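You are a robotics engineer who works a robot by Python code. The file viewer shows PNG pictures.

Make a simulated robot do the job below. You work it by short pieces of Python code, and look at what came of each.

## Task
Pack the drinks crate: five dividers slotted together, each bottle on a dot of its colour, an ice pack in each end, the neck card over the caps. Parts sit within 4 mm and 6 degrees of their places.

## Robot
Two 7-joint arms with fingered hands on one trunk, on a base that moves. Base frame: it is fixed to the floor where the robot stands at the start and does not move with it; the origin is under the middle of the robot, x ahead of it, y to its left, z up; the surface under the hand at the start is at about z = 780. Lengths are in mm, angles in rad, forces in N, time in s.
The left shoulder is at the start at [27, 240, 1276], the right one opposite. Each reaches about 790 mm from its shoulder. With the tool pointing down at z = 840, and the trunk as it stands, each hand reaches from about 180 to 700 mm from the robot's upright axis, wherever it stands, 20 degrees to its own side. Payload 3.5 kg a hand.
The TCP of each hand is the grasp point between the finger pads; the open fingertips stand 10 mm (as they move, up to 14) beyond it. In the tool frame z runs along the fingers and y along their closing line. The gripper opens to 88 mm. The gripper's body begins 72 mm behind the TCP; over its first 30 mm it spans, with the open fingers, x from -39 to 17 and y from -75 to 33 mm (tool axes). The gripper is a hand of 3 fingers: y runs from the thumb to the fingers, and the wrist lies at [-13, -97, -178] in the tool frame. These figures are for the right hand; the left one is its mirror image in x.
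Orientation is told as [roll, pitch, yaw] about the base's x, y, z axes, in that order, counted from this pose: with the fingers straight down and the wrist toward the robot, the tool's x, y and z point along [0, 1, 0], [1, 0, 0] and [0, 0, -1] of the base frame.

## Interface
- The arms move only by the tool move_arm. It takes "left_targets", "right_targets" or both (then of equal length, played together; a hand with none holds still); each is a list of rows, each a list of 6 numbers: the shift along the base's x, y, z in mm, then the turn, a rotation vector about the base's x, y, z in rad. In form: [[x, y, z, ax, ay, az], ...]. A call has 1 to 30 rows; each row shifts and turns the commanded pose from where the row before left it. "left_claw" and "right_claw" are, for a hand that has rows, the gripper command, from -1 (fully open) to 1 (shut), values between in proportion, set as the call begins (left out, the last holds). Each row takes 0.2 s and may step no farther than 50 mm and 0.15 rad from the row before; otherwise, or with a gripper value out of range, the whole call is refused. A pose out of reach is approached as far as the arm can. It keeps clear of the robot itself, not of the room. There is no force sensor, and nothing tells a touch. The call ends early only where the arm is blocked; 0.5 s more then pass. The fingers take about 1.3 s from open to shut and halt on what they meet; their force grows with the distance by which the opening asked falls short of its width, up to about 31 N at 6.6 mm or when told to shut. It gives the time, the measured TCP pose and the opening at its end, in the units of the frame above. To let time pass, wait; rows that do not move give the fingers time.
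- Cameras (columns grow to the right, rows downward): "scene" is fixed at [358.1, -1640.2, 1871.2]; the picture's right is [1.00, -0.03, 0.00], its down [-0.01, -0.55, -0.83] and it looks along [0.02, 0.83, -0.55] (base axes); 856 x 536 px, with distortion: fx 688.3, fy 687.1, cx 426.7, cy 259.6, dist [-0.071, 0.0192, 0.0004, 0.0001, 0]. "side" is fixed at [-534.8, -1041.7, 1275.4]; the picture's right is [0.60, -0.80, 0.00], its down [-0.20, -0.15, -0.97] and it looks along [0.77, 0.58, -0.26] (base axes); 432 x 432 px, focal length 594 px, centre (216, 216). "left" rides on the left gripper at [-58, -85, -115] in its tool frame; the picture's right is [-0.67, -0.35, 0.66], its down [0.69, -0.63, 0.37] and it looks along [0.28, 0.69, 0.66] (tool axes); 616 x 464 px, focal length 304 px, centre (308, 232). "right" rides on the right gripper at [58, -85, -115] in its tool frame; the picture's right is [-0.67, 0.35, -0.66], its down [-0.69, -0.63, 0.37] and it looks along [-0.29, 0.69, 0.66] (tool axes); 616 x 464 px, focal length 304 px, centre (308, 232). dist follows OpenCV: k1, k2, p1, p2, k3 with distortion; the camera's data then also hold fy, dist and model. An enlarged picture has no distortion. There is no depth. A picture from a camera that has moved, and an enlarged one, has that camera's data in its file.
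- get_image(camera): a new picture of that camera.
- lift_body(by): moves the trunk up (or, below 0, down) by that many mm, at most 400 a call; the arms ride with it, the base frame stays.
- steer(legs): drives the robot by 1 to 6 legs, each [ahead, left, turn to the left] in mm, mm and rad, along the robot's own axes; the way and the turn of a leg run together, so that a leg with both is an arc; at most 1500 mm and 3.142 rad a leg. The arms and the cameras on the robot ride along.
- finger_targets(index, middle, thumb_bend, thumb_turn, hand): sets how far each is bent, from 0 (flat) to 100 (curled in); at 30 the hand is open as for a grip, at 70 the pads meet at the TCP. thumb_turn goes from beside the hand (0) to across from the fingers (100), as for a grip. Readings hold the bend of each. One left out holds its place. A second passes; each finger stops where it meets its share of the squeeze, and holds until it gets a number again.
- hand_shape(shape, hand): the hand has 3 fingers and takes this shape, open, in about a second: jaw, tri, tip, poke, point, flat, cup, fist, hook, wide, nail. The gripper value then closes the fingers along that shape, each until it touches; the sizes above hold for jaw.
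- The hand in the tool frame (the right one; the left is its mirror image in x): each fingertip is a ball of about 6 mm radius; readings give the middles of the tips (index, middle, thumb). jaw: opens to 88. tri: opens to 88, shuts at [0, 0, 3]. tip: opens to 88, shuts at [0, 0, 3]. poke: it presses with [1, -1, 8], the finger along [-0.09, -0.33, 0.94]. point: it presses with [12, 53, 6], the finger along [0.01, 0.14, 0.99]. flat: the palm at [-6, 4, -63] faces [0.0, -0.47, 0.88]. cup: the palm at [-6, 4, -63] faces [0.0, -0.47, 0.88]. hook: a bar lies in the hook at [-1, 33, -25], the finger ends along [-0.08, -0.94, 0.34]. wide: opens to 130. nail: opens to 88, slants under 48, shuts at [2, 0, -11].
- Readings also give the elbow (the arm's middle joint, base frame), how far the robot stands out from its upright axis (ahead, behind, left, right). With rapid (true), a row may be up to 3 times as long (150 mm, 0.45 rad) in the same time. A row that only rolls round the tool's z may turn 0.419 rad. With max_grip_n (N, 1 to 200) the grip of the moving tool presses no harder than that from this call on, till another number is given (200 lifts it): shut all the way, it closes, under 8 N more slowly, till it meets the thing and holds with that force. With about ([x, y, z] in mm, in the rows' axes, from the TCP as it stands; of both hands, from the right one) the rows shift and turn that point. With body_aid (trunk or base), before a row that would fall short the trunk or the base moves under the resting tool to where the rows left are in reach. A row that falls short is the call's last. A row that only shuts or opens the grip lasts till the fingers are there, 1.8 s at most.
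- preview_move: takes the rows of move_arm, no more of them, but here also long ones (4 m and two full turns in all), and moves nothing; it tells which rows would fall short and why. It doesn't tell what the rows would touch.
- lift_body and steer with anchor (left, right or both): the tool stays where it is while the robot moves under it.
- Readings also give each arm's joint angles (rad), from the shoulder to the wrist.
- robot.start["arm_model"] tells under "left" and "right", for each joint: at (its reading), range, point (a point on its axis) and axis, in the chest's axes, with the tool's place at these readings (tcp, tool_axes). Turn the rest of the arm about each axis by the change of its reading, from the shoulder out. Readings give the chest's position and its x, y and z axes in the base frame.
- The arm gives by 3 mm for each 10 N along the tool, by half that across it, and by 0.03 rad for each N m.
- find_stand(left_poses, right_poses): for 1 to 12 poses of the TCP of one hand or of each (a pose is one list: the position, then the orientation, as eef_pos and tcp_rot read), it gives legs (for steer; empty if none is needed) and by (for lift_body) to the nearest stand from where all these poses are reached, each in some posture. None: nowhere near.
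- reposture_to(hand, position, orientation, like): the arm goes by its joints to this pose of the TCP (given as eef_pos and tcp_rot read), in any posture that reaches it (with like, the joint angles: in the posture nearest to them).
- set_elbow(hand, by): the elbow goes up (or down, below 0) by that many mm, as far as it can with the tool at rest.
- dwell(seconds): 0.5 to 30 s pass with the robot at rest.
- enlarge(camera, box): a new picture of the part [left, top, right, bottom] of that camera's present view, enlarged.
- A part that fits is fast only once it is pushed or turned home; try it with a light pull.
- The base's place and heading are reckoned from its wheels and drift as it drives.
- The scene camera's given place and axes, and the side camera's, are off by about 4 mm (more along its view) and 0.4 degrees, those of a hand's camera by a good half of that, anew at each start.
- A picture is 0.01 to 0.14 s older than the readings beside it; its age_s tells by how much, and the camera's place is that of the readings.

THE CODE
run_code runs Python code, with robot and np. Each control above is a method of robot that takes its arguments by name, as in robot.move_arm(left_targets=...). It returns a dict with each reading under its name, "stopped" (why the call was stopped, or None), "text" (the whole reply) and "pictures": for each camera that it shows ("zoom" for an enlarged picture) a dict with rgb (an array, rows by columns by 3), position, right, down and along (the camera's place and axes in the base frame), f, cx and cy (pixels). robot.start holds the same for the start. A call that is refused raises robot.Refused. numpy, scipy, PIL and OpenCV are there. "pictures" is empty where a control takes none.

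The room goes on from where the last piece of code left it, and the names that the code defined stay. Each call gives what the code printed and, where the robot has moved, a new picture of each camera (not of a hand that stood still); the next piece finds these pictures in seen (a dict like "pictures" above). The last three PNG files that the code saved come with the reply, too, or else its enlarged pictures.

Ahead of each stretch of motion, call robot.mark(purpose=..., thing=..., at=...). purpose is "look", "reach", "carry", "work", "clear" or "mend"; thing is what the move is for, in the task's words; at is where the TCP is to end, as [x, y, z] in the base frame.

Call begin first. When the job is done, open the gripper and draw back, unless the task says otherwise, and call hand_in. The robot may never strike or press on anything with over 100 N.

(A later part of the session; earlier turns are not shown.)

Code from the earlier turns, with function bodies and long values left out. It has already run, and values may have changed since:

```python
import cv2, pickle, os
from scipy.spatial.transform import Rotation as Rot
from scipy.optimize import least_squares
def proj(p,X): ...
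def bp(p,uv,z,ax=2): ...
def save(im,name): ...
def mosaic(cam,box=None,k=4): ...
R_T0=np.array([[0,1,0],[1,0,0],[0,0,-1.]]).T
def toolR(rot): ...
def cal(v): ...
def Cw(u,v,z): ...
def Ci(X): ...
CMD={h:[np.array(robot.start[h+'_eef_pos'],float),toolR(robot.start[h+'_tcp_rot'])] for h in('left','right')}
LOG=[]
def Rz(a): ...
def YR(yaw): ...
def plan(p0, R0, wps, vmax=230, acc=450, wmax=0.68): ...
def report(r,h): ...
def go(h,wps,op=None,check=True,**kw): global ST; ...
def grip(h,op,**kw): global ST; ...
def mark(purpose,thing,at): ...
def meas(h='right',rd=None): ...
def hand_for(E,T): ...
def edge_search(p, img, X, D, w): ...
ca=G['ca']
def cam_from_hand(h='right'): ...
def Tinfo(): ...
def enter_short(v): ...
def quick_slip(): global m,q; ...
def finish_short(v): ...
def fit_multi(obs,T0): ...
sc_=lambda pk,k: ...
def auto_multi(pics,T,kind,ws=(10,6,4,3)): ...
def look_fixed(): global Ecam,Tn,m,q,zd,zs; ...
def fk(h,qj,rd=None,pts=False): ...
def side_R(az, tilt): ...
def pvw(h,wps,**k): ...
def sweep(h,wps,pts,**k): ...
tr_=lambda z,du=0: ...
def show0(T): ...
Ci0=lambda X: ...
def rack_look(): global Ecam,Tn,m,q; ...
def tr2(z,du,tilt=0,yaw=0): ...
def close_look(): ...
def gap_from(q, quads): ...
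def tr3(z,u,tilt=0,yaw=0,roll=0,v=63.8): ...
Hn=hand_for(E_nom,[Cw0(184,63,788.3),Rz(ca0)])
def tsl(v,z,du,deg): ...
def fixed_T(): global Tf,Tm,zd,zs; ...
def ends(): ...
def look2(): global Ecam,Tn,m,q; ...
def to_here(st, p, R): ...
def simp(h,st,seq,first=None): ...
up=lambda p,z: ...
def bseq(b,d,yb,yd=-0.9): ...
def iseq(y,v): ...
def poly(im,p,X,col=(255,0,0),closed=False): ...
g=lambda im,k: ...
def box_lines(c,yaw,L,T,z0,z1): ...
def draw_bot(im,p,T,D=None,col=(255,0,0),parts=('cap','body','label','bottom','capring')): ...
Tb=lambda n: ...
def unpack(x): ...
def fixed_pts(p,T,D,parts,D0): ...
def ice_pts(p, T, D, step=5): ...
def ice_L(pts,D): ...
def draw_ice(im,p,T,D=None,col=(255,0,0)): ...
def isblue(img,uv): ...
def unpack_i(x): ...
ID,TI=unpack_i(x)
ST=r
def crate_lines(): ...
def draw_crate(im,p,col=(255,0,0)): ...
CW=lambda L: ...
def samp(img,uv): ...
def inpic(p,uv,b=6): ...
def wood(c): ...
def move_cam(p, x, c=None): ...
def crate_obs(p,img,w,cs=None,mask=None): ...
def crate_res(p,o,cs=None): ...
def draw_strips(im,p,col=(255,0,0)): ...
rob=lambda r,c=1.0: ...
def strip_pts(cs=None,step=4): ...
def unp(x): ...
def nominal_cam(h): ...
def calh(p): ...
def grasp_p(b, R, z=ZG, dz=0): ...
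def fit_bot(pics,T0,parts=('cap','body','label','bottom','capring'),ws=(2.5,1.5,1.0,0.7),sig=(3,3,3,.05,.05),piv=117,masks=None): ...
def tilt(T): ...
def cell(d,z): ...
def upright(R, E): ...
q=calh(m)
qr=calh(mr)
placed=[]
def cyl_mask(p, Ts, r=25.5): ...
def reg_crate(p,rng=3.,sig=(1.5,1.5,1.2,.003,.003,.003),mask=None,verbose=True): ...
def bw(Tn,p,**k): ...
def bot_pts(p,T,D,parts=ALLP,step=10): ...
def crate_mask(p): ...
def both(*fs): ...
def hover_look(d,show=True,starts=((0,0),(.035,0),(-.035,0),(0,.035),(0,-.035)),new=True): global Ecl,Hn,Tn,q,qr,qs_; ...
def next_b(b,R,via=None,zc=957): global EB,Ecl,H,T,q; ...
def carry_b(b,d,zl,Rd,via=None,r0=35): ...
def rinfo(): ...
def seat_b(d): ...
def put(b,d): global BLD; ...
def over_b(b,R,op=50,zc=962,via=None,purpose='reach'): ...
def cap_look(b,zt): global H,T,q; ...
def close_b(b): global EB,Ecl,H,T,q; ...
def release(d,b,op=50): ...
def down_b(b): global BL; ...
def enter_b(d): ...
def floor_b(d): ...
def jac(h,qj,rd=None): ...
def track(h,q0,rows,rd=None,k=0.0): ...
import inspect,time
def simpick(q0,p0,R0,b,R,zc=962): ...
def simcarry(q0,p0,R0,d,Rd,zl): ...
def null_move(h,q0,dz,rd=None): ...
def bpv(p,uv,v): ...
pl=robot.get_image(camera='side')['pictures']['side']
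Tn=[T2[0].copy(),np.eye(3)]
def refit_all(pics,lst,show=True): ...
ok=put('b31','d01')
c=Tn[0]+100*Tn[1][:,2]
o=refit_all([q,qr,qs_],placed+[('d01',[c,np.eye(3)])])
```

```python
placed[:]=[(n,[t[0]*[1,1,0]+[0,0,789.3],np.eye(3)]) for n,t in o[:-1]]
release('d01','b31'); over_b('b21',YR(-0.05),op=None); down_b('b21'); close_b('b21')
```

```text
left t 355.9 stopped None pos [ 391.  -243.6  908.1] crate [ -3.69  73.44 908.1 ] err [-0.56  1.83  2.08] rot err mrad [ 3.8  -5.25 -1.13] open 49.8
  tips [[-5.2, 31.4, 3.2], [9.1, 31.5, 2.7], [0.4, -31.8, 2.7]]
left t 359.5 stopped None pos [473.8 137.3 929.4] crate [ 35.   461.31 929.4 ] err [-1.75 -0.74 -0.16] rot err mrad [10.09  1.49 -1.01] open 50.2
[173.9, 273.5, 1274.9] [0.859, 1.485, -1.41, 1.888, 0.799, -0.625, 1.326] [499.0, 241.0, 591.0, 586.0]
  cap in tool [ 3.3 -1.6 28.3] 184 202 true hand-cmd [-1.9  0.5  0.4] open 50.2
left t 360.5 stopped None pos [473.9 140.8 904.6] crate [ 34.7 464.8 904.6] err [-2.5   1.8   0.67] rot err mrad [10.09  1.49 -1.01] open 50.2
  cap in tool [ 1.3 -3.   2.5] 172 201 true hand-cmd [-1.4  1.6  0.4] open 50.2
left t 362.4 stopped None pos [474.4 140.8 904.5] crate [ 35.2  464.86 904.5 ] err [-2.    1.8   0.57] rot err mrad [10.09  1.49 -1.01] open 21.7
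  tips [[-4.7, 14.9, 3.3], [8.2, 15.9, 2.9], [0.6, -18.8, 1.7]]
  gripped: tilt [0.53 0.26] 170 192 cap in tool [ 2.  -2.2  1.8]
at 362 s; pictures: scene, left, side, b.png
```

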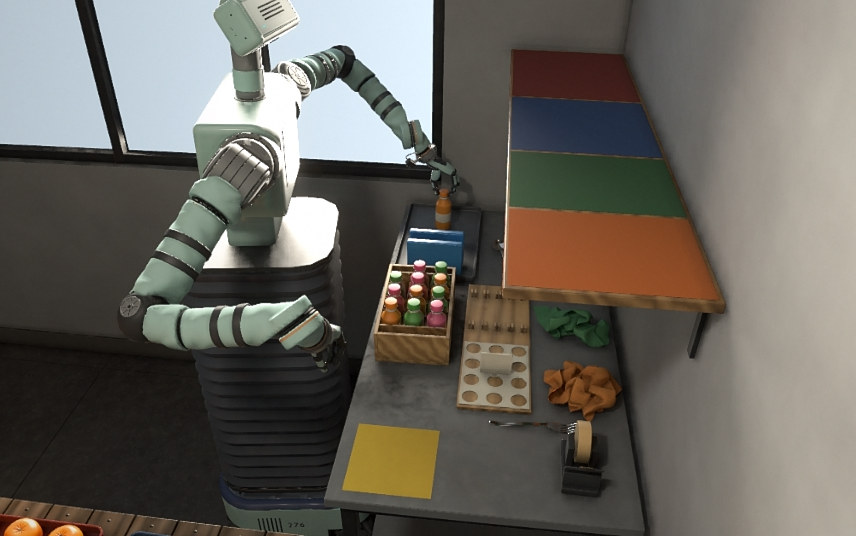

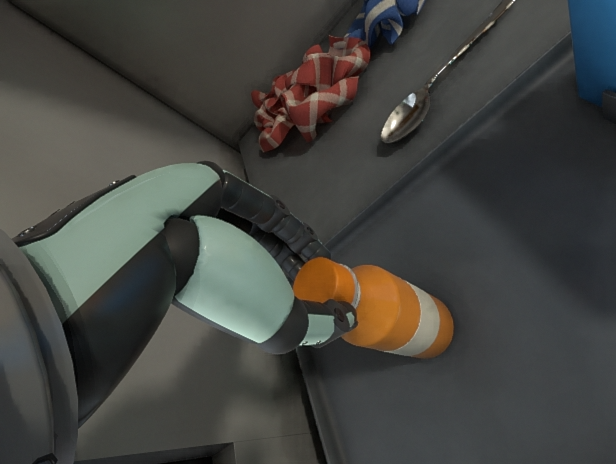

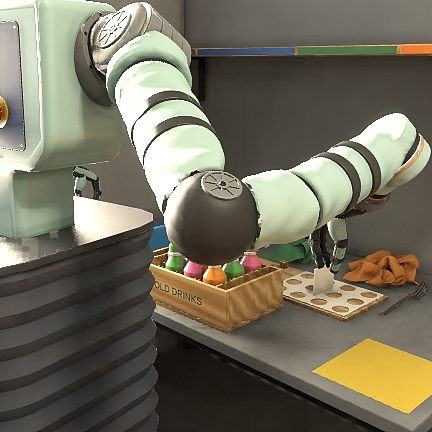

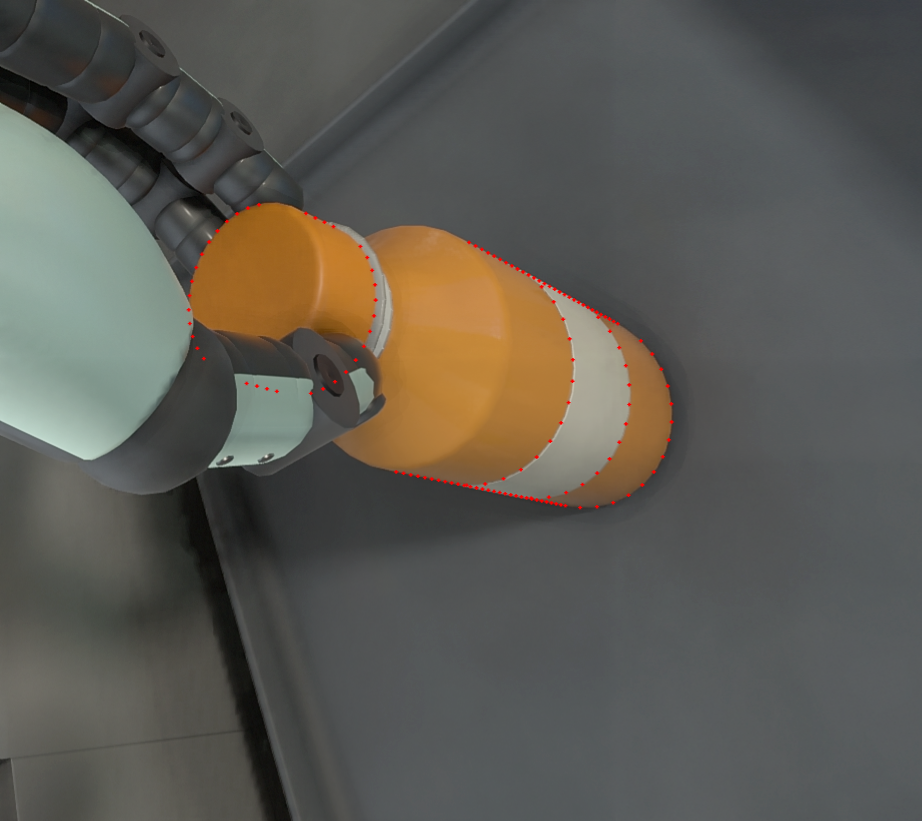

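```python
carry_b('b21','d00',1024,YR(-0.9)); ok=put('b21','d00'); print(ok)
c=Tn[0]+100*Tn[1][:,2]
o=refit_all([q,qr,qs_],placed+[('d00',[c,np.eye(3)])])
```

```text
left t 365.8 stopped None pos [ 339.4 -234.5  991.2] crate [-55.99  76.58 991.2 ] err [-3.89  2.05  1.61] rot err mrad [ 5.2  -1.6  -0.93] open 20.2
[328.0, 126.2, 1217.7] [1.192, 0.78, -1.487, 2.346, 0.942, -1.306, 1.456]
  left reg shift [-2.3 -0.4 -0.6] mrad [-0.7  2.6 -0. ] inl 161 of 180
  right reg shift [-0.5  0.4 -0.5] mrad [-0.5  0.7  0.7] inl 202 of 226
  fit [420, 414, 414, 416, 408] 553 bottom off the cell [ -3.1   1.1 873.1] tilt [ 0.67 -0.42] hand-cmd [-2.3  1.3  1.6] cap in tool [ 2.3 -2.7  1.1] tips [[-6.1, 13.7, 2.6], [9.3, 15.9, 3.8], [0.6, -18.8, 1.7]]
  hand turn error (deg, crate axes) [ 0.26  0.01 -0.01] axis in tool [1.07 0.98]
left t 367.7 stopped None pos [ 340.9 -236.7  957.4] crate [-54.25  74.57 957.4 ] err [-1.52  1.23  2.83] rot err mrad [ 7.6  -7.14 -1.71] open 20.2
  left reg shift [-0.  -1.9 -0.7] mrad [-2.3  0.7  1.6] inl 148 of 168
  right reg shift [-0.9  0.2 -0.9] mrad [ 0.3  0.9 -0.1] inl 195 of 213
  fit [325, 333, 331] 457 bottom off the cell [  2.8   0.2 837.8] tilt [-1.03 -0.08] hand-cmd [0.8 1.8 1.4] cap in tool [ 2.6 -2.9  1.2] tips [[-4.5, 14.3, 3.1], [10.1, 15.4, 3.4], [-1.4, -19.1, 2.5]]
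  hand turn error (deg, crate axes) [ 0.31 -0.24 -0.06] axis in tool [0.49 0.45]
left t 369.0 stopped None pos [ 340.8 -234.7  908.7] crate [-54.58  76.54 908.7 ] err [-1.43  3.82 -0.44] rot err mrad [ 8.88 -8.33 -1.02] open 20.0
  left reg shift [-0.2 -0.1 -0.5] mrad [-0.5  1.2 -0.9] inl 137 of 149
  right reg shift [-0.6  0.4 -0.8] mrad [-0.3  0.9  0.3] inl 207 of 229
  fit [161, 173, 149] 259 bottom off the cell [  1.7   1.4 790.8] tilt [-0.31 -0.09] hand-cmd [1.5 3.4 0.3] cap in tool [ 2.8 -3.1  1.6] tips [[-4.2, 14.1, 3.2], [10.1, 15.4, 3.4], [-1.4, -19.1, 2.5]]
  hand turn error (deg, crate axes) [ 0.6  -0.43 -0.03] axis in tool [0.56 0.23]
left t 369.6 stopped None pos [ 338.6 -235.7  908.3] crate [-56.65  75.3  908.3 ] err [-1.73  4.03  0.95] rot err mrad [ 8.88 -8.33 -1.02] open 19.9
  left reg shift [-1.1  0.1 -0.2] mrad [-0.7  1.1  1.4] inl 137 of 151
  right reg shift [-0.6  0.2 -0.8] mrad [0.1 0.8 0.3] inl 191 of 214
  fit [167, 162, 150] 244 bottom off the cell [  0.   -0.  789.4] tilt [-0.93 -0.41] hand-cmd [0.2 2.4 0.1] cap in tool [ 3.  -3.5  1. ] tips [[-4.2, 14.1, 3.2], [10.1, 15.4, 3.4], [-0.6, -18.4, 2.8]]
  hand turn error (deg, crate axes) [ 0.61 -0.32 -0.03] axis in tool [-0.18 -0.07]
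True
d32 [ -0.9  -0.6 789.2] 161 182 was [-0.9 -0.7]
d31 [ -0.3   0.  789.2] 163 187 was [-0.3  0. ]
d30 [ -0.3  -1.3 789.2] 163 187 was [-0.2 -1.3]
d22 [ -0.5   0.6 789. ] 143 204 was [-0.5  0.4]
d21 [ -0.    0.5 789. ] 148 187 was [-0.   0.2]
d12 [  0.5  -0.2 789.3] 136 153 was [0.5 0. ]
d20 [  1.    0.7 789.2] 132 171 was [1.  0.8]
d11 [ -0.7   0.6 789.1] 144 187 was [-0.8  0.5]
d10 [ -1.7   0.3 788.9] 196 274 was [-1.8  0.1]
d02 [ -1.3  -1.4 789.2] 126 151 was [-1.3 -1.3]
d01 [ -1.7  -1.6 789.4] 118 145 was [-1.4 -1.7]
d00 [ -1.5  -0.5 789.1] 124 240 was [-1.6 -0.7]
at 370 s; pictures: scene, left, side, a.png
```

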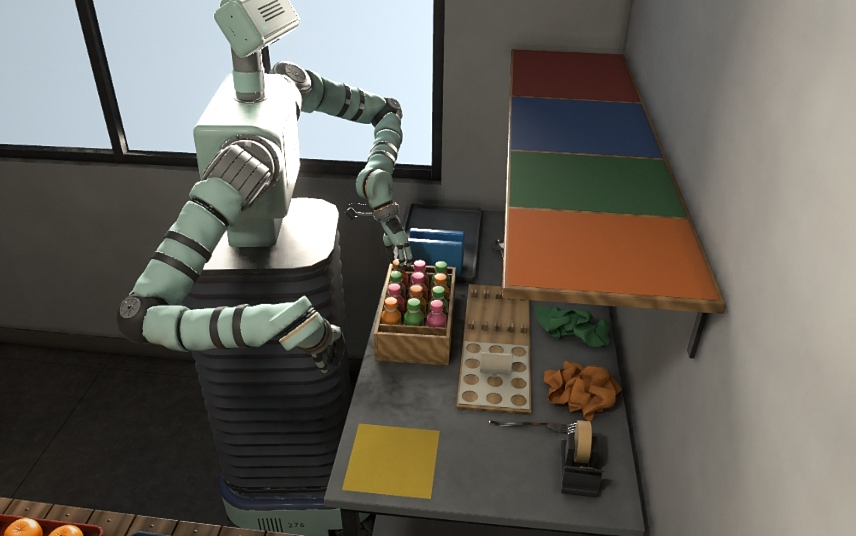

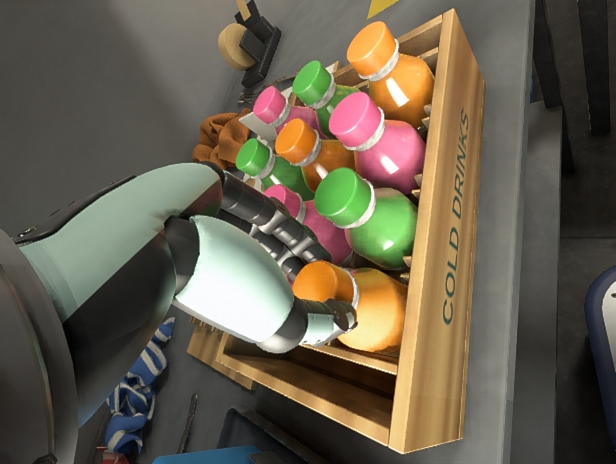

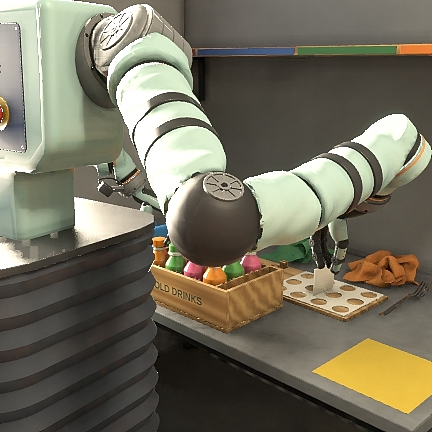

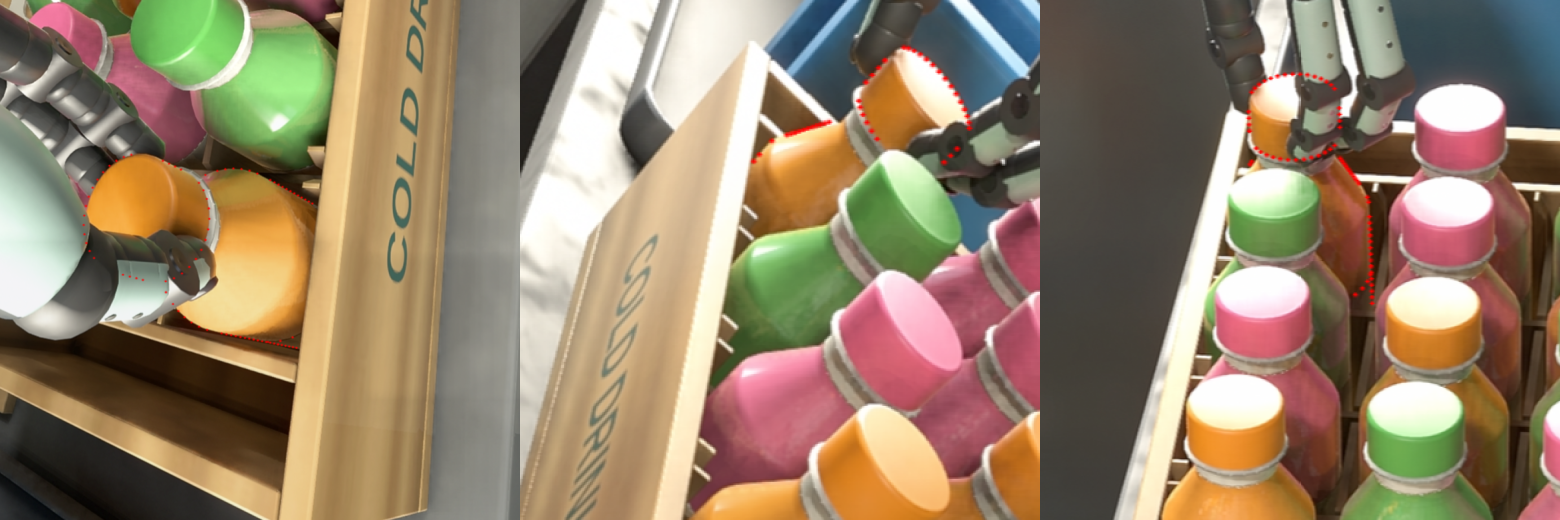

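```python
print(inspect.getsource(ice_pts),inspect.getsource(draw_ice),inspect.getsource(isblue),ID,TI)
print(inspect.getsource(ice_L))
Hc=meas('left') if False else Hn
def grid_tool(im,p,Hh,x=0,ys=range(-70,71,10),zs=range(-80,11,10)):
    for y in ys: poly(im,p,[Hh[0]+Hh[1]@[x,y,zs[0]],Hh[0]+Hh[1]@[x,y,zs[-1]]])
    for z in zs: poly(im,p,[Hh[0]+Hh[1]@[x,ys[0],z],Hh[0]+Hh[1]@[x,ys[-1],z]])
    return im
pz=cal(mosaic('scene',[362,205,432,280],6)); im=g(pz['rgb'],1.3).copy(); im=cv2.resize(im,None,fx=1,fy=1); save(grid_tool(im,pz,Hn),'a.png'); print(im.shape)
c=proj(seen['right'],Hn[0]+[0,0,35]); print(c)
pr=calh(mosaic('right',[int(c[0])-60,max(0,int(c[1])-50),int(c[0])+60,int(c[1])+60],6)); save(g(pr['rgb'],1.3),'b.png')
```

```text
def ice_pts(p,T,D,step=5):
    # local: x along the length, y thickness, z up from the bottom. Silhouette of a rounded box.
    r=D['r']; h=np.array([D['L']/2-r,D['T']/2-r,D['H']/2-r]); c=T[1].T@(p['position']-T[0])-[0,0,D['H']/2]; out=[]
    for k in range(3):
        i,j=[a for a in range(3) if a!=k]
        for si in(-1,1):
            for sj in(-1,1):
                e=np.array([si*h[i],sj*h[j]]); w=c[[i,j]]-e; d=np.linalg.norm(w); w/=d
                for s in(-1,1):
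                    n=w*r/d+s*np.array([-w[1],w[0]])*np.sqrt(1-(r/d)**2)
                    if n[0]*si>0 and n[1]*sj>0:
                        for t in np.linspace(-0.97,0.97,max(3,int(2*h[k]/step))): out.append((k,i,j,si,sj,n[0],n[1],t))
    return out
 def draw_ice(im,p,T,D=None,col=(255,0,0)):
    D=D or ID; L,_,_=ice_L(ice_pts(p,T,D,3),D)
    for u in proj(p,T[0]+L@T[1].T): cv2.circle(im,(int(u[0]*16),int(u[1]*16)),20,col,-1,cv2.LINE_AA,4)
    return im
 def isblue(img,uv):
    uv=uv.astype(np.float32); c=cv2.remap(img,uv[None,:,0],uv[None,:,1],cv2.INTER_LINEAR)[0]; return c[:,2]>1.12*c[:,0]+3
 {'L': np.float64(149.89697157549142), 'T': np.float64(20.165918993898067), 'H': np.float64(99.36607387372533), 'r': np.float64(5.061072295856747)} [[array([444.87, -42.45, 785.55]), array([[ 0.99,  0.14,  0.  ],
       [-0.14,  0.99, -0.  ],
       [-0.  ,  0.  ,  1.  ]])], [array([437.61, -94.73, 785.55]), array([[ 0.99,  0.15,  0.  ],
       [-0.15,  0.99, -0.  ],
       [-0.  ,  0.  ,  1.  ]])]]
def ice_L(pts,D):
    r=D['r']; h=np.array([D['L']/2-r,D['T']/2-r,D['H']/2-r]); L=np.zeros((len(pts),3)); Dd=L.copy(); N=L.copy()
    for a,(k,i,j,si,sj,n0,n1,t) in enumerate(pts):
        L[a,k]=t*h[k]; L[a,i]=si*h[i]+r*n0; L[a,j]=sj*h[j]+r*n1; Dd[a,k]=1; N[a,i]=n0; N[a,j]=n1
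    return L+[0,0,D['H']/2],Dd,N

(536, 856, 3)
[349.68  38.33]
at 370 s; pictures: a.png, b.png
```

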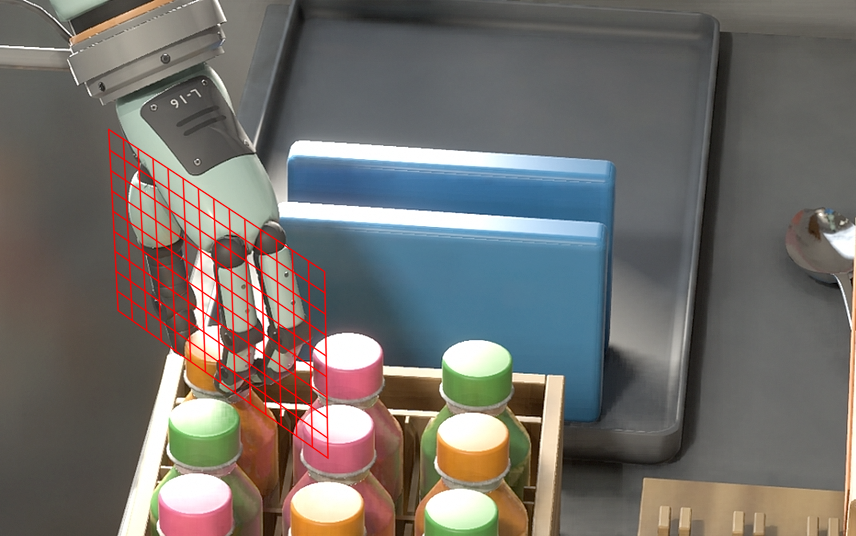

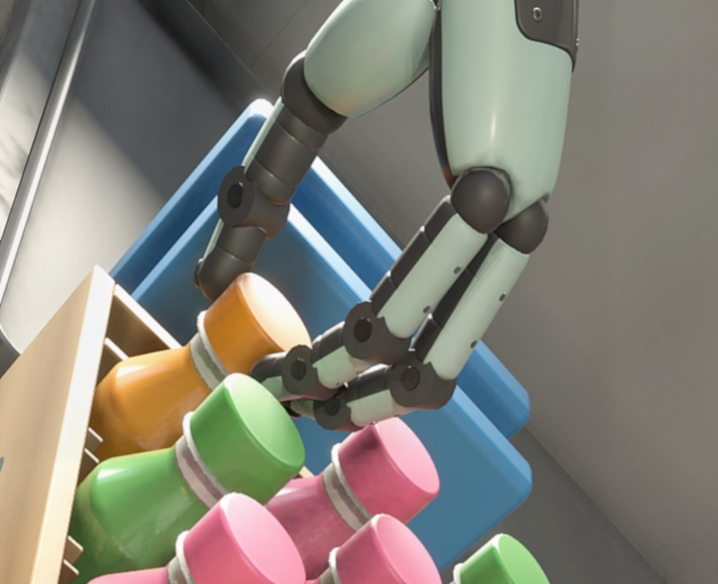

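```python
Hm=meas('left') if False else None
prr=move_cam(pr,np.array([2.,-0.5,1,-.001,-.0008,-.0005]))
def on_tool_x(p,uv,Hh,x):
    a,b=[Hh[1].T@(bp(p,uv,z)-Hh[0]) for z in (800.,950.)]; return a+(b-a)*(x-a[0])/(b[0]-a[0])
for n,uv,x in [('tip',(216,277),0),('IP',(254,205),0),('MCP',(313,95),0),('shell low',(345,112),0),('shell out',(310,45),0),('iMCP',(482,197),-12),('iPIP',(380,333),-9),('iDIP',(310,372),-6),('mPIP',(425,378),10)]:
    X=on_tool_x(prr,uv,Hn,x); d=np.linalg.norm(Hn[0]+Hn[1]@X-prr['position']); print(n,X.round(1),'mm/px',round(d/prr['f'],3))
print(ST['left_fingertips'])
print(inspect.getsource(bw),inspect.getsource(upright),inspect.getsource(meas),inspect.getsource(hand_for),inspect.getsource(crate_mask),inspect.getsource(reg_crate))
```

```text
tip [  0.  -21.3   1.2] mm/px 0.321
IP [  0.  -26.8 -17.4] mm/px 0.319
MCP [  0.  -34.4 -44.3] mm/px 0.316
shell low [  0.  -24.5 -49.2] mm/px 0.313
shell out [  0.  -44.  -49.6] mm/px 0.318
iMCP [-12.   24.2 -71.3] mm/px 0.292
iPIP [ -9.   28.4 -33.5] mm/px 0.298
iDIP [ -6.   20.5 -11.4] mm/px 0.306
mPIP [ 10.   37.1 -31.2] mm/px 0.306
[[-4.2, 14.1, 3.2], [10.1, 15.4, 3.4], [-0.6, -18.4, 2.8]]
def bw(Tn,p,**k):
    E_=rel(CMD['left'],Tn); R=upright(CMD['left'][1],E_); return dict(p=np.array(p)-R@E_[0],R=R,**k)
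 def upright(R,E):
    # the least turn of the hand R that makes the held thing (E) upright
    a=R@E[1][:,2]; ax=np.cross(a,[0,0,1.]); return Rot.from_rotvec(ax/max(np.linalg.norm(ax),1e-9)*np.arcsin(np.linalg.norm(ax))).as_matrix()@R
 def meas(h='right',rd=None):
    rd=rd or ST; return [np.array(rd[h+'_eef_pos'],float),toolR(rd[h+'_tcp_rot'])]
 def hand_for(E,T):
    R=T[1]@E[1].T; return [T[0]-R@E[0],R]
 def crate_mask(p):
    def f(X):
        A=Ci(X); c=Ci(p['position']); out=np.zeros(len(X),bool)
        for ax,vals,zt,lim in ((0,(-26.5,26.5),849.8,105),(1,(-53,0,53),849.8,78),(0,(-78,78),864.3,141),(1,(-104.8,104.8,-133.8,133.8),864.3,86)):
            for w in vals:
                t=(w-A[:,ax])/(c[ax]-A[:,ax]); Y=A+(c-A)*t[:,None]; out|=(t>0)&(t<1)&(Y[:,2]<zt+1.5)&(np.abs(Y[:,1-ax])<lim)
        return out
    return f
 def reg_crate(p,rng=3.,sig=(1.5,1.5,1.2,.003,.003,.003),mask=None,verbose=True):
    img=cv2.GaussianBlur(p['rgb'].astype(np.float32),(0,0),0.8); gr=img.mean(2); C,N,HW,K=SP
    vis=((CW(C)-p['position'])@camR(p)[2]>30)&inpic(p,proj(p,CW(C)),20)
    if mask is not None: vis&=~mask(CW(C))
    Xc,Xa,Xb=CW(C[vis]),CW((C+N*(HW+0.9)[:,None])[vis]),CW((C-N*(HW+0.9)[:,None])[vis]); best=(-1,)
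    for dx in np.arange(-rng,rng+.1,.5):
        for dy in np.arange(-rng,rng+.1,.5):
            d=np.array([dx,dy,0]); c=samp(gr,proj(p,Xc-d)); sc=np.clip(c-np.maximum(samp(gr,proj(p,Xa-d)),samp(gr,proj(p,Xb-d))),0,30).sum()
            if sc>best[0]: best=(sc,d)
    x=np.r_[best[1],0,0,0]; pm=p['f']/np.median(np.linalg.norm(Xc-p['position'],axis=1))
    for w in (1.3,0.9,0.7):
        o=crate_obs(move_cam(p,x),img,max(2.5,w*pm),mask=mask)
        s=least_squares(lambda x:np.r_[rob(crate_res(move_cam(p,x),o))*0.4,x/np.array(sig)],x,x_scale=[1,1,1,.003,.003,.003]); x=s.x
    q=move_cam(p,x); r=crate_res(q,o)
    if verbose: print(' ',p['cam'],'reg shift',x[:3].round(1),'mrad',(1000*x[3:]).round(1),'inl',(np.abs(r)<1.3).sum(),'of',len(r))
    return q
at 370 s; pictures: none, as the robot has not moved
```

```python
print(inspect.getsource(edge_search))
def fit_ice(pics,T0,ws=(3,1.8,1.0,0.7),sig=(3,3,3,.05,.05,.05),masks=None,piv=(0,0,50),strict=True):
    imgs=[cv2.GaussianBlur(p['rgb'].astype(np.float32),(0,0),0.8) for p in pics]; x=np.zeros(6)
    def TT(x):
        Rr=Rot.from_rotvec(x[3:]).as_matrix(); c=T0[0]+T0[1]@np.array(piv,float); return [c+Rr@(T0[0]-c)+x[:3],Rr@T0[1]]
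    for w in ws:
        T=TT(x); ob=[]
        for i,(p,img) in enumerate(zip(pics,imgs)):
            L,Dd,N=ice_L(ice_pts(p,T,ID,4),ID); X=T[0]+L@T[1].T; mm=np.linalg.norm(T[0]+50*T[1][:,2]-p['position'])/p['f']
            uv,n,ok=edge_search(p,img,X,Dd@T[1].T,max(2.5,w/mm))
            s=np.sign(((proj(p,X+N@T[1].T)-proj(p,X))*n).sum(1))[:,None]; k=max(2.5,0.9/mm)
            ok&=isblue(img,uv-s*n*k)|(samp(img.mean(2),uv-s*n*k)>235)
            if strict: ok&=~isblue(img,uv+s*n*k)
            if masks and masks[i] is not None: ok&=~masks[i](X)
            ob.append((p,L[ok],uv[ok],n[ok],mm))
        def res(x):
            T=TT(x); return np.concatenate([((proj(p,T[0]+L@T[1].T)-uv)*n).sum(1)*mm/0.2 for p,L,uv,n,mm in ob])
        s=least_squares(lambda x:np.r_[0.5*rob(res(x),max(1,w)),x/np.array(sig)],x,x_scale=[1,1,1,.01,.01,.01]); x=s.x
    r=res(x); global ICEOB; ICEOB=ob
    return TT(x),int((np.abs(r)<1.5).sum()),len(r),[len(o[1]) for o in ob]
def icerr(T,c=(0,0,0)):
    return (Ci(T[0])-c).round(1),np.degrees(Rot.from_matrix(Rz(-ca)@T[1]).as_rotvec()).round(2)
ps=move_cam(cal(mosaic('scene',[360,215,503,305],6)),np.array([.3,-.15,-.24,0,0,0]))
pl=reg_crate(calh(mosaic('left',[0,232,616,464],2)),3.5,mask=cyl_mask(calh(seen['left']),[t for n,t in o],28))
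for i in (0,1):
    T_,n1,n2,nn=fit_ice([ps,qr,pl],TI[i],sig=(3,3,.5,.002,.002,.02)); print(i,T_[0].round(1),icerr(T_),n1,n2,nn,'was',icerr(TI[i]))
save(draw_ice(draw_ice(g(ps['rgb'],1.2).copy(),ps,TI[0]),ps,TI[1]),'a.png'); save(draw_ice(draw_ice(g(pl['rgb'],1.2).copy(),pl,TI[0]),pl,TI[1]),'b.png')
for s in (-25.5,25.5):
    RA=YR(-0.14-np.pi/2); gp=TI[0][0]+TI[0][1]@[s,0,88.5]; p0,R0=CMD['left']
    Q=track('left',ST['left_joint angles'],plan(p0,R0,[dict(p=up(p0,945)),dict(p=up(gp,945),R=RA),dict(p=gp)])); print(s,Q[-1].round(2),fk('left',Q[-1],pts=True)[2][3].round(0),np.abs(Q[:,5]).min().round(2))
    hp=Cw(s,-121.3,878); Q=track('left',Q[-1],plan(gp,RA,[dict(p=up(gp,1020)),dict(p=up(hp,1020),R=YR(ca-np.pi/2)),dict(p=hp)])); print(Q[::3].round(2),fk('left',Q[-1],pts=True)[2][3].round(0),np.abs(Q[:,5]).min().round(2))
```

```text
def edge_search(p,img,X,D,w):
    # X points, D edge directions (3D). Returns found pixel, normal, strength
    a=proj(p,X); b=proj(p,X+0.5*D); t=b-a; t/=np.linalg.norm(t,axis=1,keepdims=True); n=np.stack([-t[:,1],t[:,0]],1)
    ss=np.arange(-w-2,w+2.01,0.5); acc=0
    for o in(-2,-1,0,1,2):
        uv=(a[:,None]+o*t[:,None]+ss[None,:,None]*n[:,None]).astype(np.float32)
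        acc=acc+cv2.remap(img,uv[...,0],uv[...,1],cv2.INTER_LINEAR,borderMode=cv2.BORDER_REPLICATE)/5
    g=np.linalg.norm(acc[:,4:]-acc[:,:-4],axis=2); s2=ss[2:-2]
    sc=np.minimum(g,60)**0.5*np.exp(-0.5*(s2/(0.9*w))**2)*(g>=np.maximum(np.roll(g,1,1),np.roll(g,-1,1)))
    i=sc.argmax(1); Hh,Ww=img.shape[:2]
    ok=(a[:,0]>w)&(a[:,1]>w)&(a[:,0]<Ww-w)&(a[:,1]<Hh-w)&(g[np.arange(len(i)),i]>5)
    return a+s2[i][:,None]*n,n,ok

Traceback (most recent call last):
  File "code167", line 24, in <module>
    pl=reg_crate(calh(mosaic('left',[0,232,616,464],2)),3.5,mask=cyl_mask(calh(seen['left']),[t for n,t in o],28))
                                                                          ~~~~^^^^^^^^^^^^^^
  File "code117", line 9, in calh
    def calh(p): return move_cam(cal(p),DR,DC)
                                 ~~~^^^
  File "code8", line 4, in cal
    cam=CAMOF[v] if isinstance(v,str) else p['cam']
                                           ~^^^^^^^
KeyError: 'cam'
at 370 s; pictures: 2427_zoom.png, 2428_zoom.png, 2429_zoom.png
```

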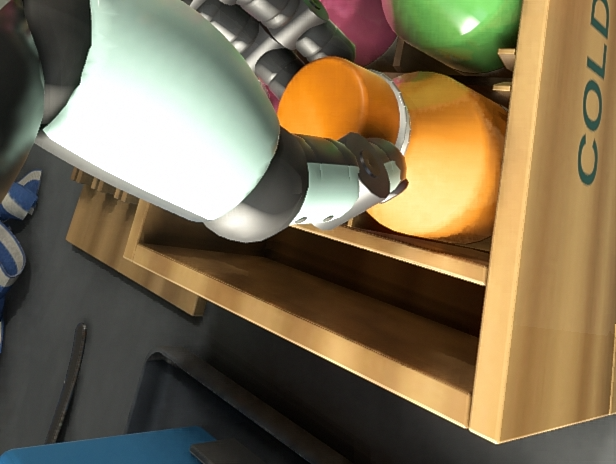

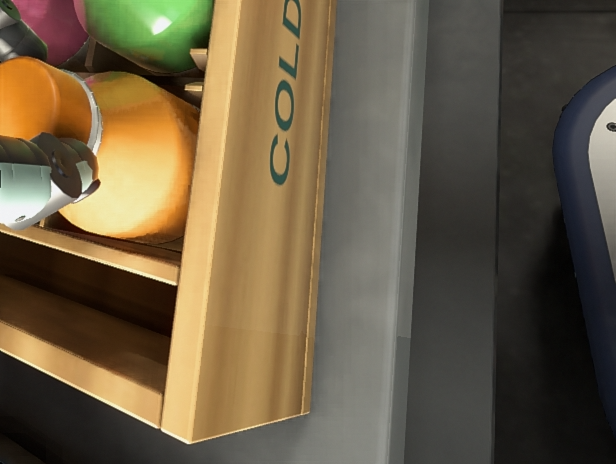

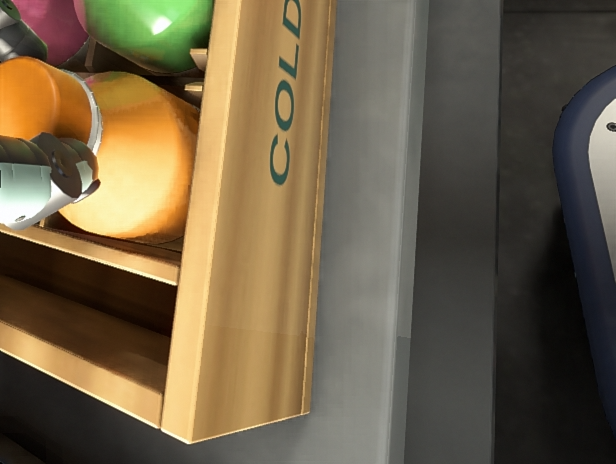

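```python
pl=calh(mosaic('left',[0,232,616,464],2)); pl=reg_crate(pl,3.5,mask=cyl_mask(pl,[t for n,t in o],28))
for i in (0,1):
    T_,n1,n2,nn=fit_ice([ps,qr,pl],TI[i],sig=(3,3,.5,.002,.002,.02)); print(i,T_[0].round(1),icerr(T_),n1,n2,nn,'was',icerr(TI[i]))
save(draw_ice(draw_ice(g(ps['rgb'],1.2).copy(),ps,TI[0]),ps,TI[1]),'a.png'); save(draw_ice(draw_ice(g(pl['rgb'],1.2).copy(),pl,TI[0]),pl,TI[1]),'b.png')
for s in (-25.5,25.5):
    RA=YR(-0.14-np.pi/2); gp=TI[0][0]+TI[0][1]@[s,0,88.5]; p0,R0=CMD['left']
    Q=track('left',ST['left_joint angles'],plan(p0,R0,[dict(p=up(p0,945)),dict(p=up(gp,945),R=RA),dict(p=gp)])); print(s,Q[-1].round(2),fk('left',Q[-1],pts=True)[2][3].round(0),np.abs(Q[:,5]).min().round(2))
    hp=Cw(s,-121.3,878); Q=track('left',Q[-1],plan(gp,RA,[dict(p=up(gp,1020)),dict(p=up(hp,1020),R=YR(ca-np.pi/2)),dict(p=hp)])); print(Q[::3].round(2),fk('left',Q[-1],pts=True)[2][3].round(0),np.abs(Q[:,5]).min().round(2))
```

```text
left reg shift [-1.   0.2 -0.3] mrad [-0.5  1.7  1.1] inl 116 of 144
0 [445.3 -42.9 785.7] (array([ 27.3, 279.1, 785.7]), array([ 0.  , -0.04, -1.73])) 91 125 [74, 51, 0] was (array([ 26.8, 279.4, 785.6]), array([ 0.  ,  0.  , -1.71]))
1 [437.5 -95.3 785.8] (array([ 25.5, 226.1, 785.8]), array([ 0.07, -0.01, -1.46])) 38 47 [1, 22, 24] was (array([ 25.6, 226.7, 785.6]), array([ 0.  ,  0.  , -1.86]))
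-25.5 [ 1.72  0.65 -2.77  1.62  0.7   0.72  0.13] [ 360.   72. 1331.] 0.18
[[ 1.75  0.66 -2.78  1.65  0.7   0.73  0.14]
 [ 2.12  0.71 -2.92  1.86  0.6   0.83  0.25]
 [ 2.22  0.54 -2.68  2.    0.92  0.59  0.36]
 [ 2.24  0.29 -2.41  1.91  1.22  0.39  0.49]
 [ 2.32 -0.08 -2.32  1.6   1.27  0.38  0.79]
 [ 1.92 -0.2  -2.36  1.36  1.37  0.24  0.56]] [ 319. -189. 1302.] 0.24
25.5 [ 1.33  0.93 -1.99  1.41  2.9  -0.74 -1.63] [ 319.  159. 1260.] 0.13
[[ 1.36  0.95 -2.    1.44  2.9  -0.74 -1.62]
 [ 1.66  1.12 -2.07  1.66  2.91 -0.83 -1.42]
 [ 1.82  0.87 -2.1   1.8   2.84 -0.54 -1.22]
 [ 1.93  0.5  -2.08  1.71  2.87 -0.34 -1.04]
 [ 1.97  0.1  -2.05  1.4   2.95 -0.33 -0.89]
 [ 1.67 -0.06 -2.12  1.13  2.87 -0.29 -1.01]] [ 343. -140. 1251.] 0.29
at 370 s; pictures: a.png, b.png
```

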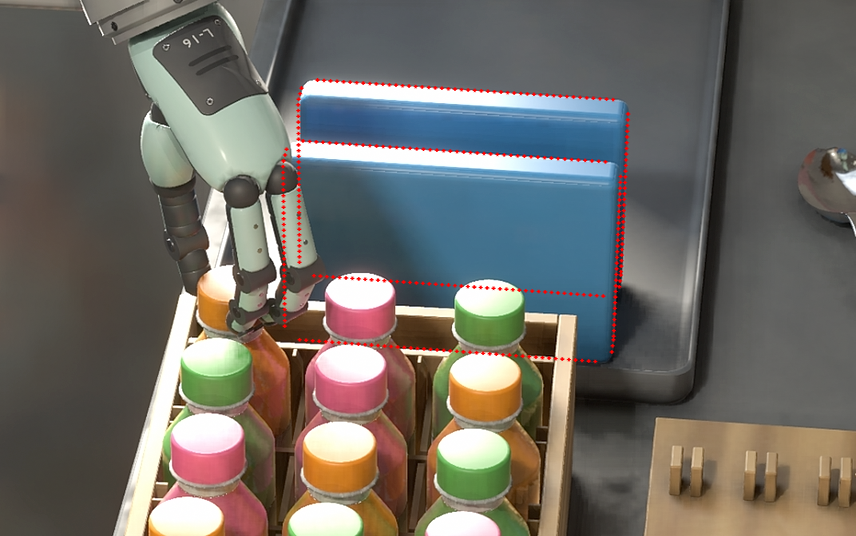

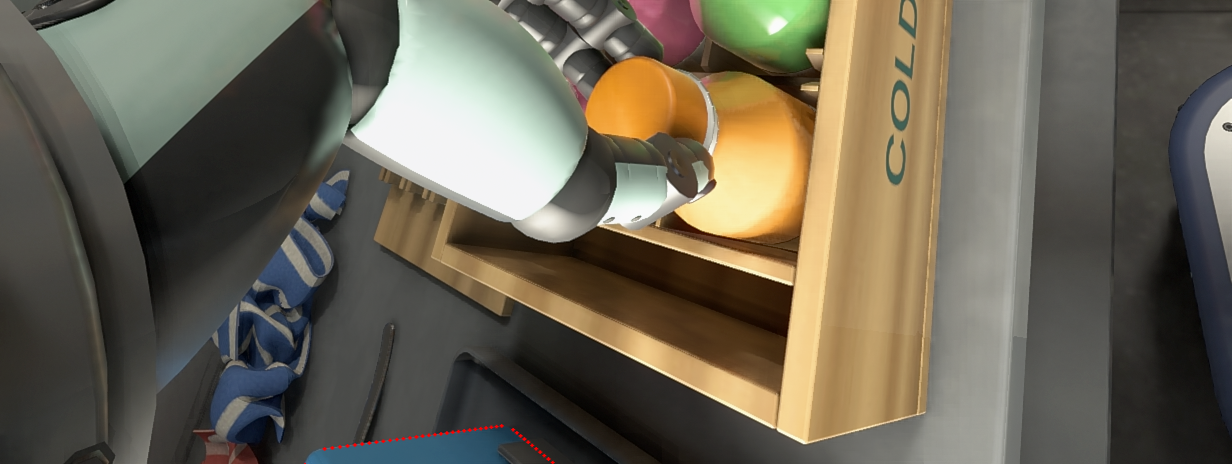

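```python
np.set_printoptions(linewidth=200,suppress=True)
RA=YR(-0.14-np.pi/2)
for dz in (-60,-100,-140,-180):
  q0=null_move('left',ST['left_joint angles'],dz); print('dz',dz,q0.round(2),fk('left',q0,pts=True)[2][3].round(0))
  for s in (-25.5,25.5):
    gp=TI[0][0]+TI[0][1]@[s,0,88.5]; p0,R0=CMD['left']
    Q=track('left',q0,plan(p0,R0,[dict(p=up(p0,945)),dict(p=up(gp,945),R=RA),dict(p=gp)])); print('  ',s,Q[-1].round(2),fk('left',Q[-1],pts=True)[2][3].round(0),np.abs(Q[:,5]).min().round(2),end=' | ')
    hp=Cw(s,-121.3,878); Q=track('left',Q[-1],plan(gp,RA,[dict(p=up(gp,1020)),dict(p=up(hp,1020),R=YR(ca-np.pi/2)),dict(p=hp)])); print(Q[-1].round(2),fk('left',Q[-1],pts=True)[2][3].round(0),np.abs(Q[:,5]).min().round(2),Q[:,1].min().round(2),Q[:,4].max().round(2))
print(ST['right_joint angles'],ST['right_elbow'],ST['chest position'],ST['left_elbow'])
```

```text
dz -60 [ 0.73  0.67 -1.3   2.17  0.75 -1.3   1.12] [ 260.  134. 1098.]
   -25.5 [ 0.87  1.08 -1.34  1.64  2.22 -0.93 -1.12] [ 246.  219. 1195.] 0.69 | [ 1.25  0.09 -1.62  1.35  1.5  -0.68  0.  ] [ 341.  -69. 1165.] 0.68 0.09 2.35
   25.5 [ 0.91  0.95 -1.28  1.41  2.3  -1.07 -1.14] [ 271.  189. 1180.] 0.73 | [ 1.24  0.04 -1.54  1.11  1.76 -0.73 -0.32] [ 336.  -85. 1162.] 0.73 0.04 2.41
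dz -100 [ 0.55  0.6  -1.12  2.17  0.79 -1.4   0.94] [ 220.  127. 1058.]
   -25.5 [ 0.66  1.02 -1.02  1.64  2.09 -1.14 -0.98] [ 221.  217. 1153.] 0.96 | [ 1.05  0.08 -1.39  1.35  1.4  -0.92 -0.04] [ 316.  -58. 1117.] 0.92 0.08 2.26
   25.5 [ 0.75  0.89 -1.    1.41  2.15 -1.26 -1.02] [ 252.  186. 1143.] 1.0 | [ 1.09  0.01 -1.32  1.11  1.59 -0.93 -0.3 ] [ 317.  -80. 1127.] 0.93 0.01 2.3
dz -140 [ 0.35  0.48 -0.92  2.16  0.81 -1.52  0.74] [ 170.  103. 1018.]
   -25.5 [ 0.47  0.87 -0.69  1.63  1.97 -1.42 -0.86] [ 194.  200. 1103.] 1.29 | [ 0.87  0.02 -1.19  1.35  1.31 -1.13 -0.1 ] [ 284.  -60. 1078.] 1.13 0.02 2.19
   25.5 [ 0.6   0.76 -0.69  1.4   2.01 -1.5  -0.91] [ 232.  169. 1101.] 1.31 | [ 0.94 -0.04 -1.1   1.1   1.44 -1.12 -0.31] [ 293.  -84. 1095.] 1.12 -0.04 2.21
dz -180 [ 0.08  0.19 -0.67  2.15  0.78 -1.68  0.4 ] [ 92.  32. 979.]
   -25.5 [ 0.3   0.54 -0.24  1.62  1.85 -1.93 -0.71] [ 164.  135. 1032.] 1.73 | [ 0.64 -0.11 -0.92  1.34  1.17 -1.4  -0.21] [ 230.  -82. 1038.] 1.4 -0.11 2.17
   25.5 [ 0.46  0.48 -0.25  1.39  1.83 -1.94 -0.78] [ 210.  112. 1043.] 1.73 | [ 0.75 -0.18 -0.8   1.1   1.23 -1.36 -0.38] [ 251. -106. 1062.] 1.36 -0.18 2.15
[-0.649, 0.812, 0.672, 2.114, 2.272, -1.869, -0.606] [-94.8, -707.5, 1125.5] [14.5, -249.8, 1276.1] [307.9, 124.2, 1156.7]
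at 370 s; pictures: none, as the robot has not moved
```

```python
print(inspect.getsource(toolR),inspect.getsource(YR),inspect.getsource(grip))
SA=25.5
gpA=TI[0][0]+TI[0][1]@[SA,0,88.5]; p0,R0=CMD['left']
qa=track('left',ST['left_joint angles'],plan(p0,R0,[dict(p=up(p0,950))]))[-1]
q0=null_move('left',ST['left_joint angles'],-105)
qb=track('left',q0,plan(p0,R0,[dict(p=up(p0,945)),dict(p=up(gpA,930),R=RA)]))[-1]
print(qa.round(2),qb.round(2))
for t in np.linspace(0,1,11):
    p_,R_,J=fk('left',qa+(qb-qa)*t,pts=True); print(Ci(p_).round(0),np.degrees(np.arccos(-R_[2,2])).round(0),J[3].round(0))
print(Ci(gpA),ST['left_tcp_rot'])
```

```text
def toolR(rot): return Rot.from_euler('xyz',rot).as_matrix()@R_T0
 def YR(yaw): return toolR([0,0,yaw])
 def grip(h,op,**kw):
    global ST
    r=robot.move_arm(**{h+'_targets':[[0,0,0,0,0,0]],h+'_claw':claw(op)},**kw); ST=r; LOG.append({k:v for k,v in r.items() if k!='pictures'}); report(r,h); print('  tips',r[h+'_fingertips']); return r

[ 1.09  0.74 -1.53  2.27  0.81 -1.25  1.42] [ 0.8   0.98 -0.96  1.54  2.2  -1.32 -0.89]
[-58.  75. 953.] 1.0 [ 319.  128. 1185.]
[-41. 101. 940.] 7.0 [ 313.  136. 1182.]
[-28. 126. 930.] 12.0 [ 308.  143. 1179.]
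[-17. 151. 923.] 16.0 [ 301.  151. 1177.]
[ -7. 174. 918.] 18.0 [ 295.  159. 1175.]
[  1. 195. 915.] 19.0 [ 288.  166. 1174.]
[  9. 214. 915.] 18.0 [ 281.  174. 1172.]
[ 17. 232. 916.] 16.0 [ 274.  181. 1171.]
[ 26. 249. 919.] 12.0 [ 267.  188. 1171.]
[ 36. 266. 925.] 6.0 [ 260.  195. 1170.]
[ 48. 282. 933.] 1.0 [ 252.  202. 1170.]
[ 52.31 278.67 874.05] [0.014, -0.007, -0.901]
at 370 s; pictures: none, as the robot has not moved
```

```python
placed[:]=[(n,[t[0]*[1,1,0]+[0,0,789.3],np.eye(3)]) for n,t in o[:-1]]
release('d00','b21',op=44)
p0,R0=CMD['left']; go('left',[dict(p=up(p0,962),v=150)])
def repost(h,p,R,like):
    global ST
    e=Rot.from_matrix(R@R_T0.T).as_euler('xyz')
    r=robot.reposture_to(hand=h,position=[float(x) for x in p],orientation=[float(x) for x in e],like=[float(x) for x in like])
    CMD[h]=(np.array(p,float),R); ST=r; LOG.append({k:v for k,v in r.items() if k!='pictures'}); report(r,h); print(r[h+'_joint angles'],r[h+'_elbow'])
    if r['stopped']: print(r['text']); raise RuntimeError('stopped')
mark('reach','ice pack',gpA)
repost('left',up(gpA,932)-[0.5,0.5,0],RA,qb)
```

```text
left t 371.0 stopped None pos [ 338.8 -237.3  908.5] crate [-56.27  73.73 908.5 ] err [-1.53  2.43  1.15] rot err mrad [ 8.88 -8.33 -1.02] open 42.4
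  tips [[-4.9, 27.6, 3.8], [9.8, 27.9, 4.2], [0.1, -30.0, 3.1]]
left t 372.2 stopped None pos [ 336.5 -237.9  962.2] crate [-58.48  72.87 962.2 ] err [-3.83  1.83  0.2 ] rot err mrad [ 8.88 -8.33 -1.02] open 42.6
Traceback (most recent call last):
  File "code171", line 11, in <module>
    repost('left',up(gpA,932)-[0.5,0.5,0],RA,qb)
                  ~~~~~~~~~~~^~~~~~~~~~~~
TypeError: unsupported operand type(s) for -: 'list' and 'list'
at 372 s; pictures: scene, left, side
```

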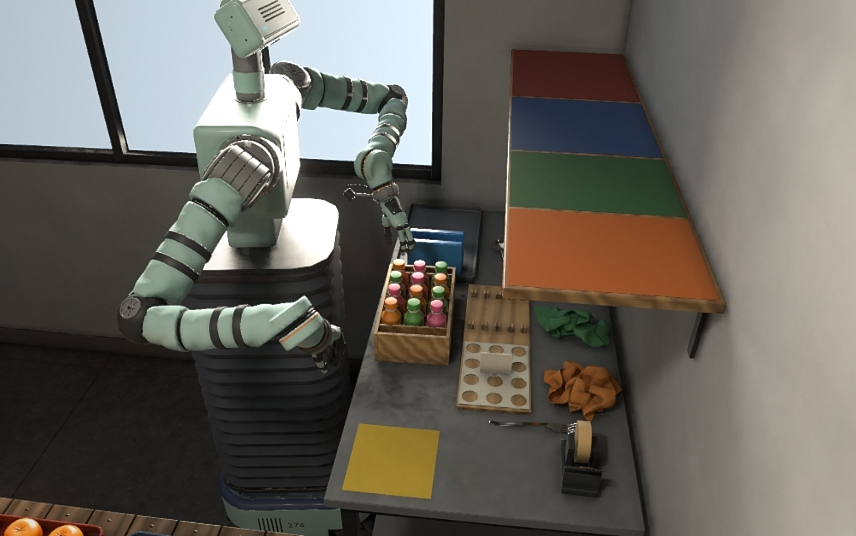

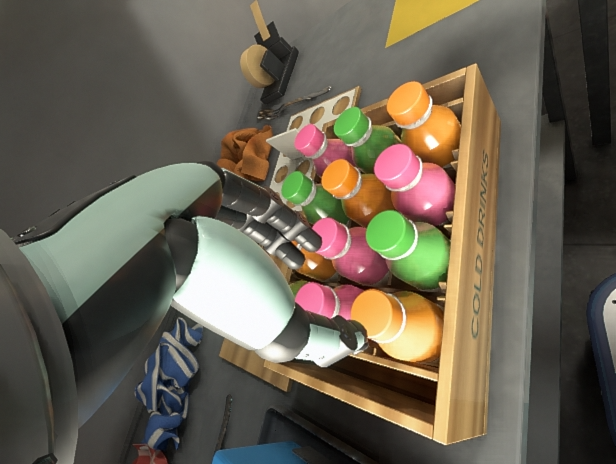

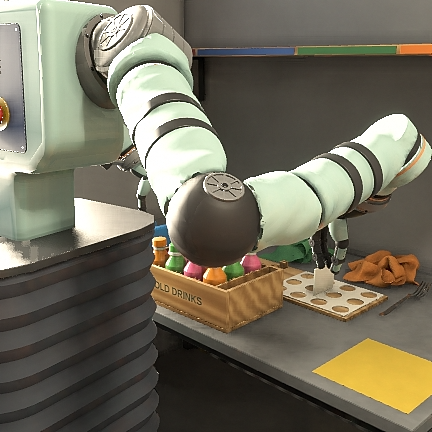

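```python
q=calh(mosaic('left',[230,60,616,464],3)); q=reg_crate(q,3.5,mask=cyl_mask(q,[t for n,t in placed],26))
qr=move_cam(calh(mosaic('right',[250,0,450,232],4)),np.array([2.,-0.5,1,-.001,-.0008,-.0005])); qr=reg_crate(qr,3,sig=(2,2,1.5,.003,.003,.003),mask=cyl_mask(qr,[t for n,t in placed],28))
qs_=move_cam(cal(mosaic('scene',[360,235,503,345],6)),np.array([.3,-.15,-.24,0,0,0]))
o=refit_all([q,qr,qs_],placed); placed[:]=[(n,[t[0]*[1,1,0]+[0,0,789.3],np.eye(3)]) for n,t in o]
repost('left',np.array(up(gpA,932))-[0.5,0.5,0],RA,qb)
```

```text
left reg shift [-1.3 -0.4 -0.8] mrad [-0.8  2.6  1. ] inl 236 of 262
  right reg shift [-0.6  0.1 -0.9] mrad [0.3 1.  0.2] inl 189 of 216
d32 [ -0.8  -0.2 788.9] 220 261 was [-0.9 -0.6]
d31 [ -0.2   0.6 788.9] 227 278 was [-0.3  0. ]
d30 [ -0.1  -0.7 788.9] 211 274 was [-0.3 -1.3]
d22 [ -0.5   0.6 789. ] 188 238 was [-0.5  0.6]
d21 [ -0.1   0.4 789. ] 203 241 was [-0.   0.5]
d12 [  0.5  -0.  789.2] 169 245 was [ 0.5 -0.2]
d20 [  1.1   1.2 789. ] 199 250 was [1.  0.7]
d11 [ -0.7   0.5 789.1] 205 252 was [-0.7  0.6]
d10 [ -1.7   0.1 789. ] 209 275 was [-1.7  0.3]
d02 [ -1.3  -1.2 789.1] 141 201 was [-1.3 -1.4]
d01 [ -1.8  -1.2 789.2] 170 239 was [-1.7 -1.6]
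d00 [ -0.7  -0.3 789.2] 182 263 was [ 0. -0.]
left t 374.6 stopped None pos [469.5 -45.1 932. ] crate [ 51.59 279.62 932.  ] err [-0.11  1.52  0.  ] rot err mrad [ 0.99 -0.14 -3.2 ] open 42.7
[0.798, 0.953, -0.946, 1.52, 2.197, -1.347, -0.873] [257.5, 201.0, 1165.8]
at 375 s; pictures: scene, left, side, 2453_zoom.png, 2454_zoom.png, 2455_zoom.png
```

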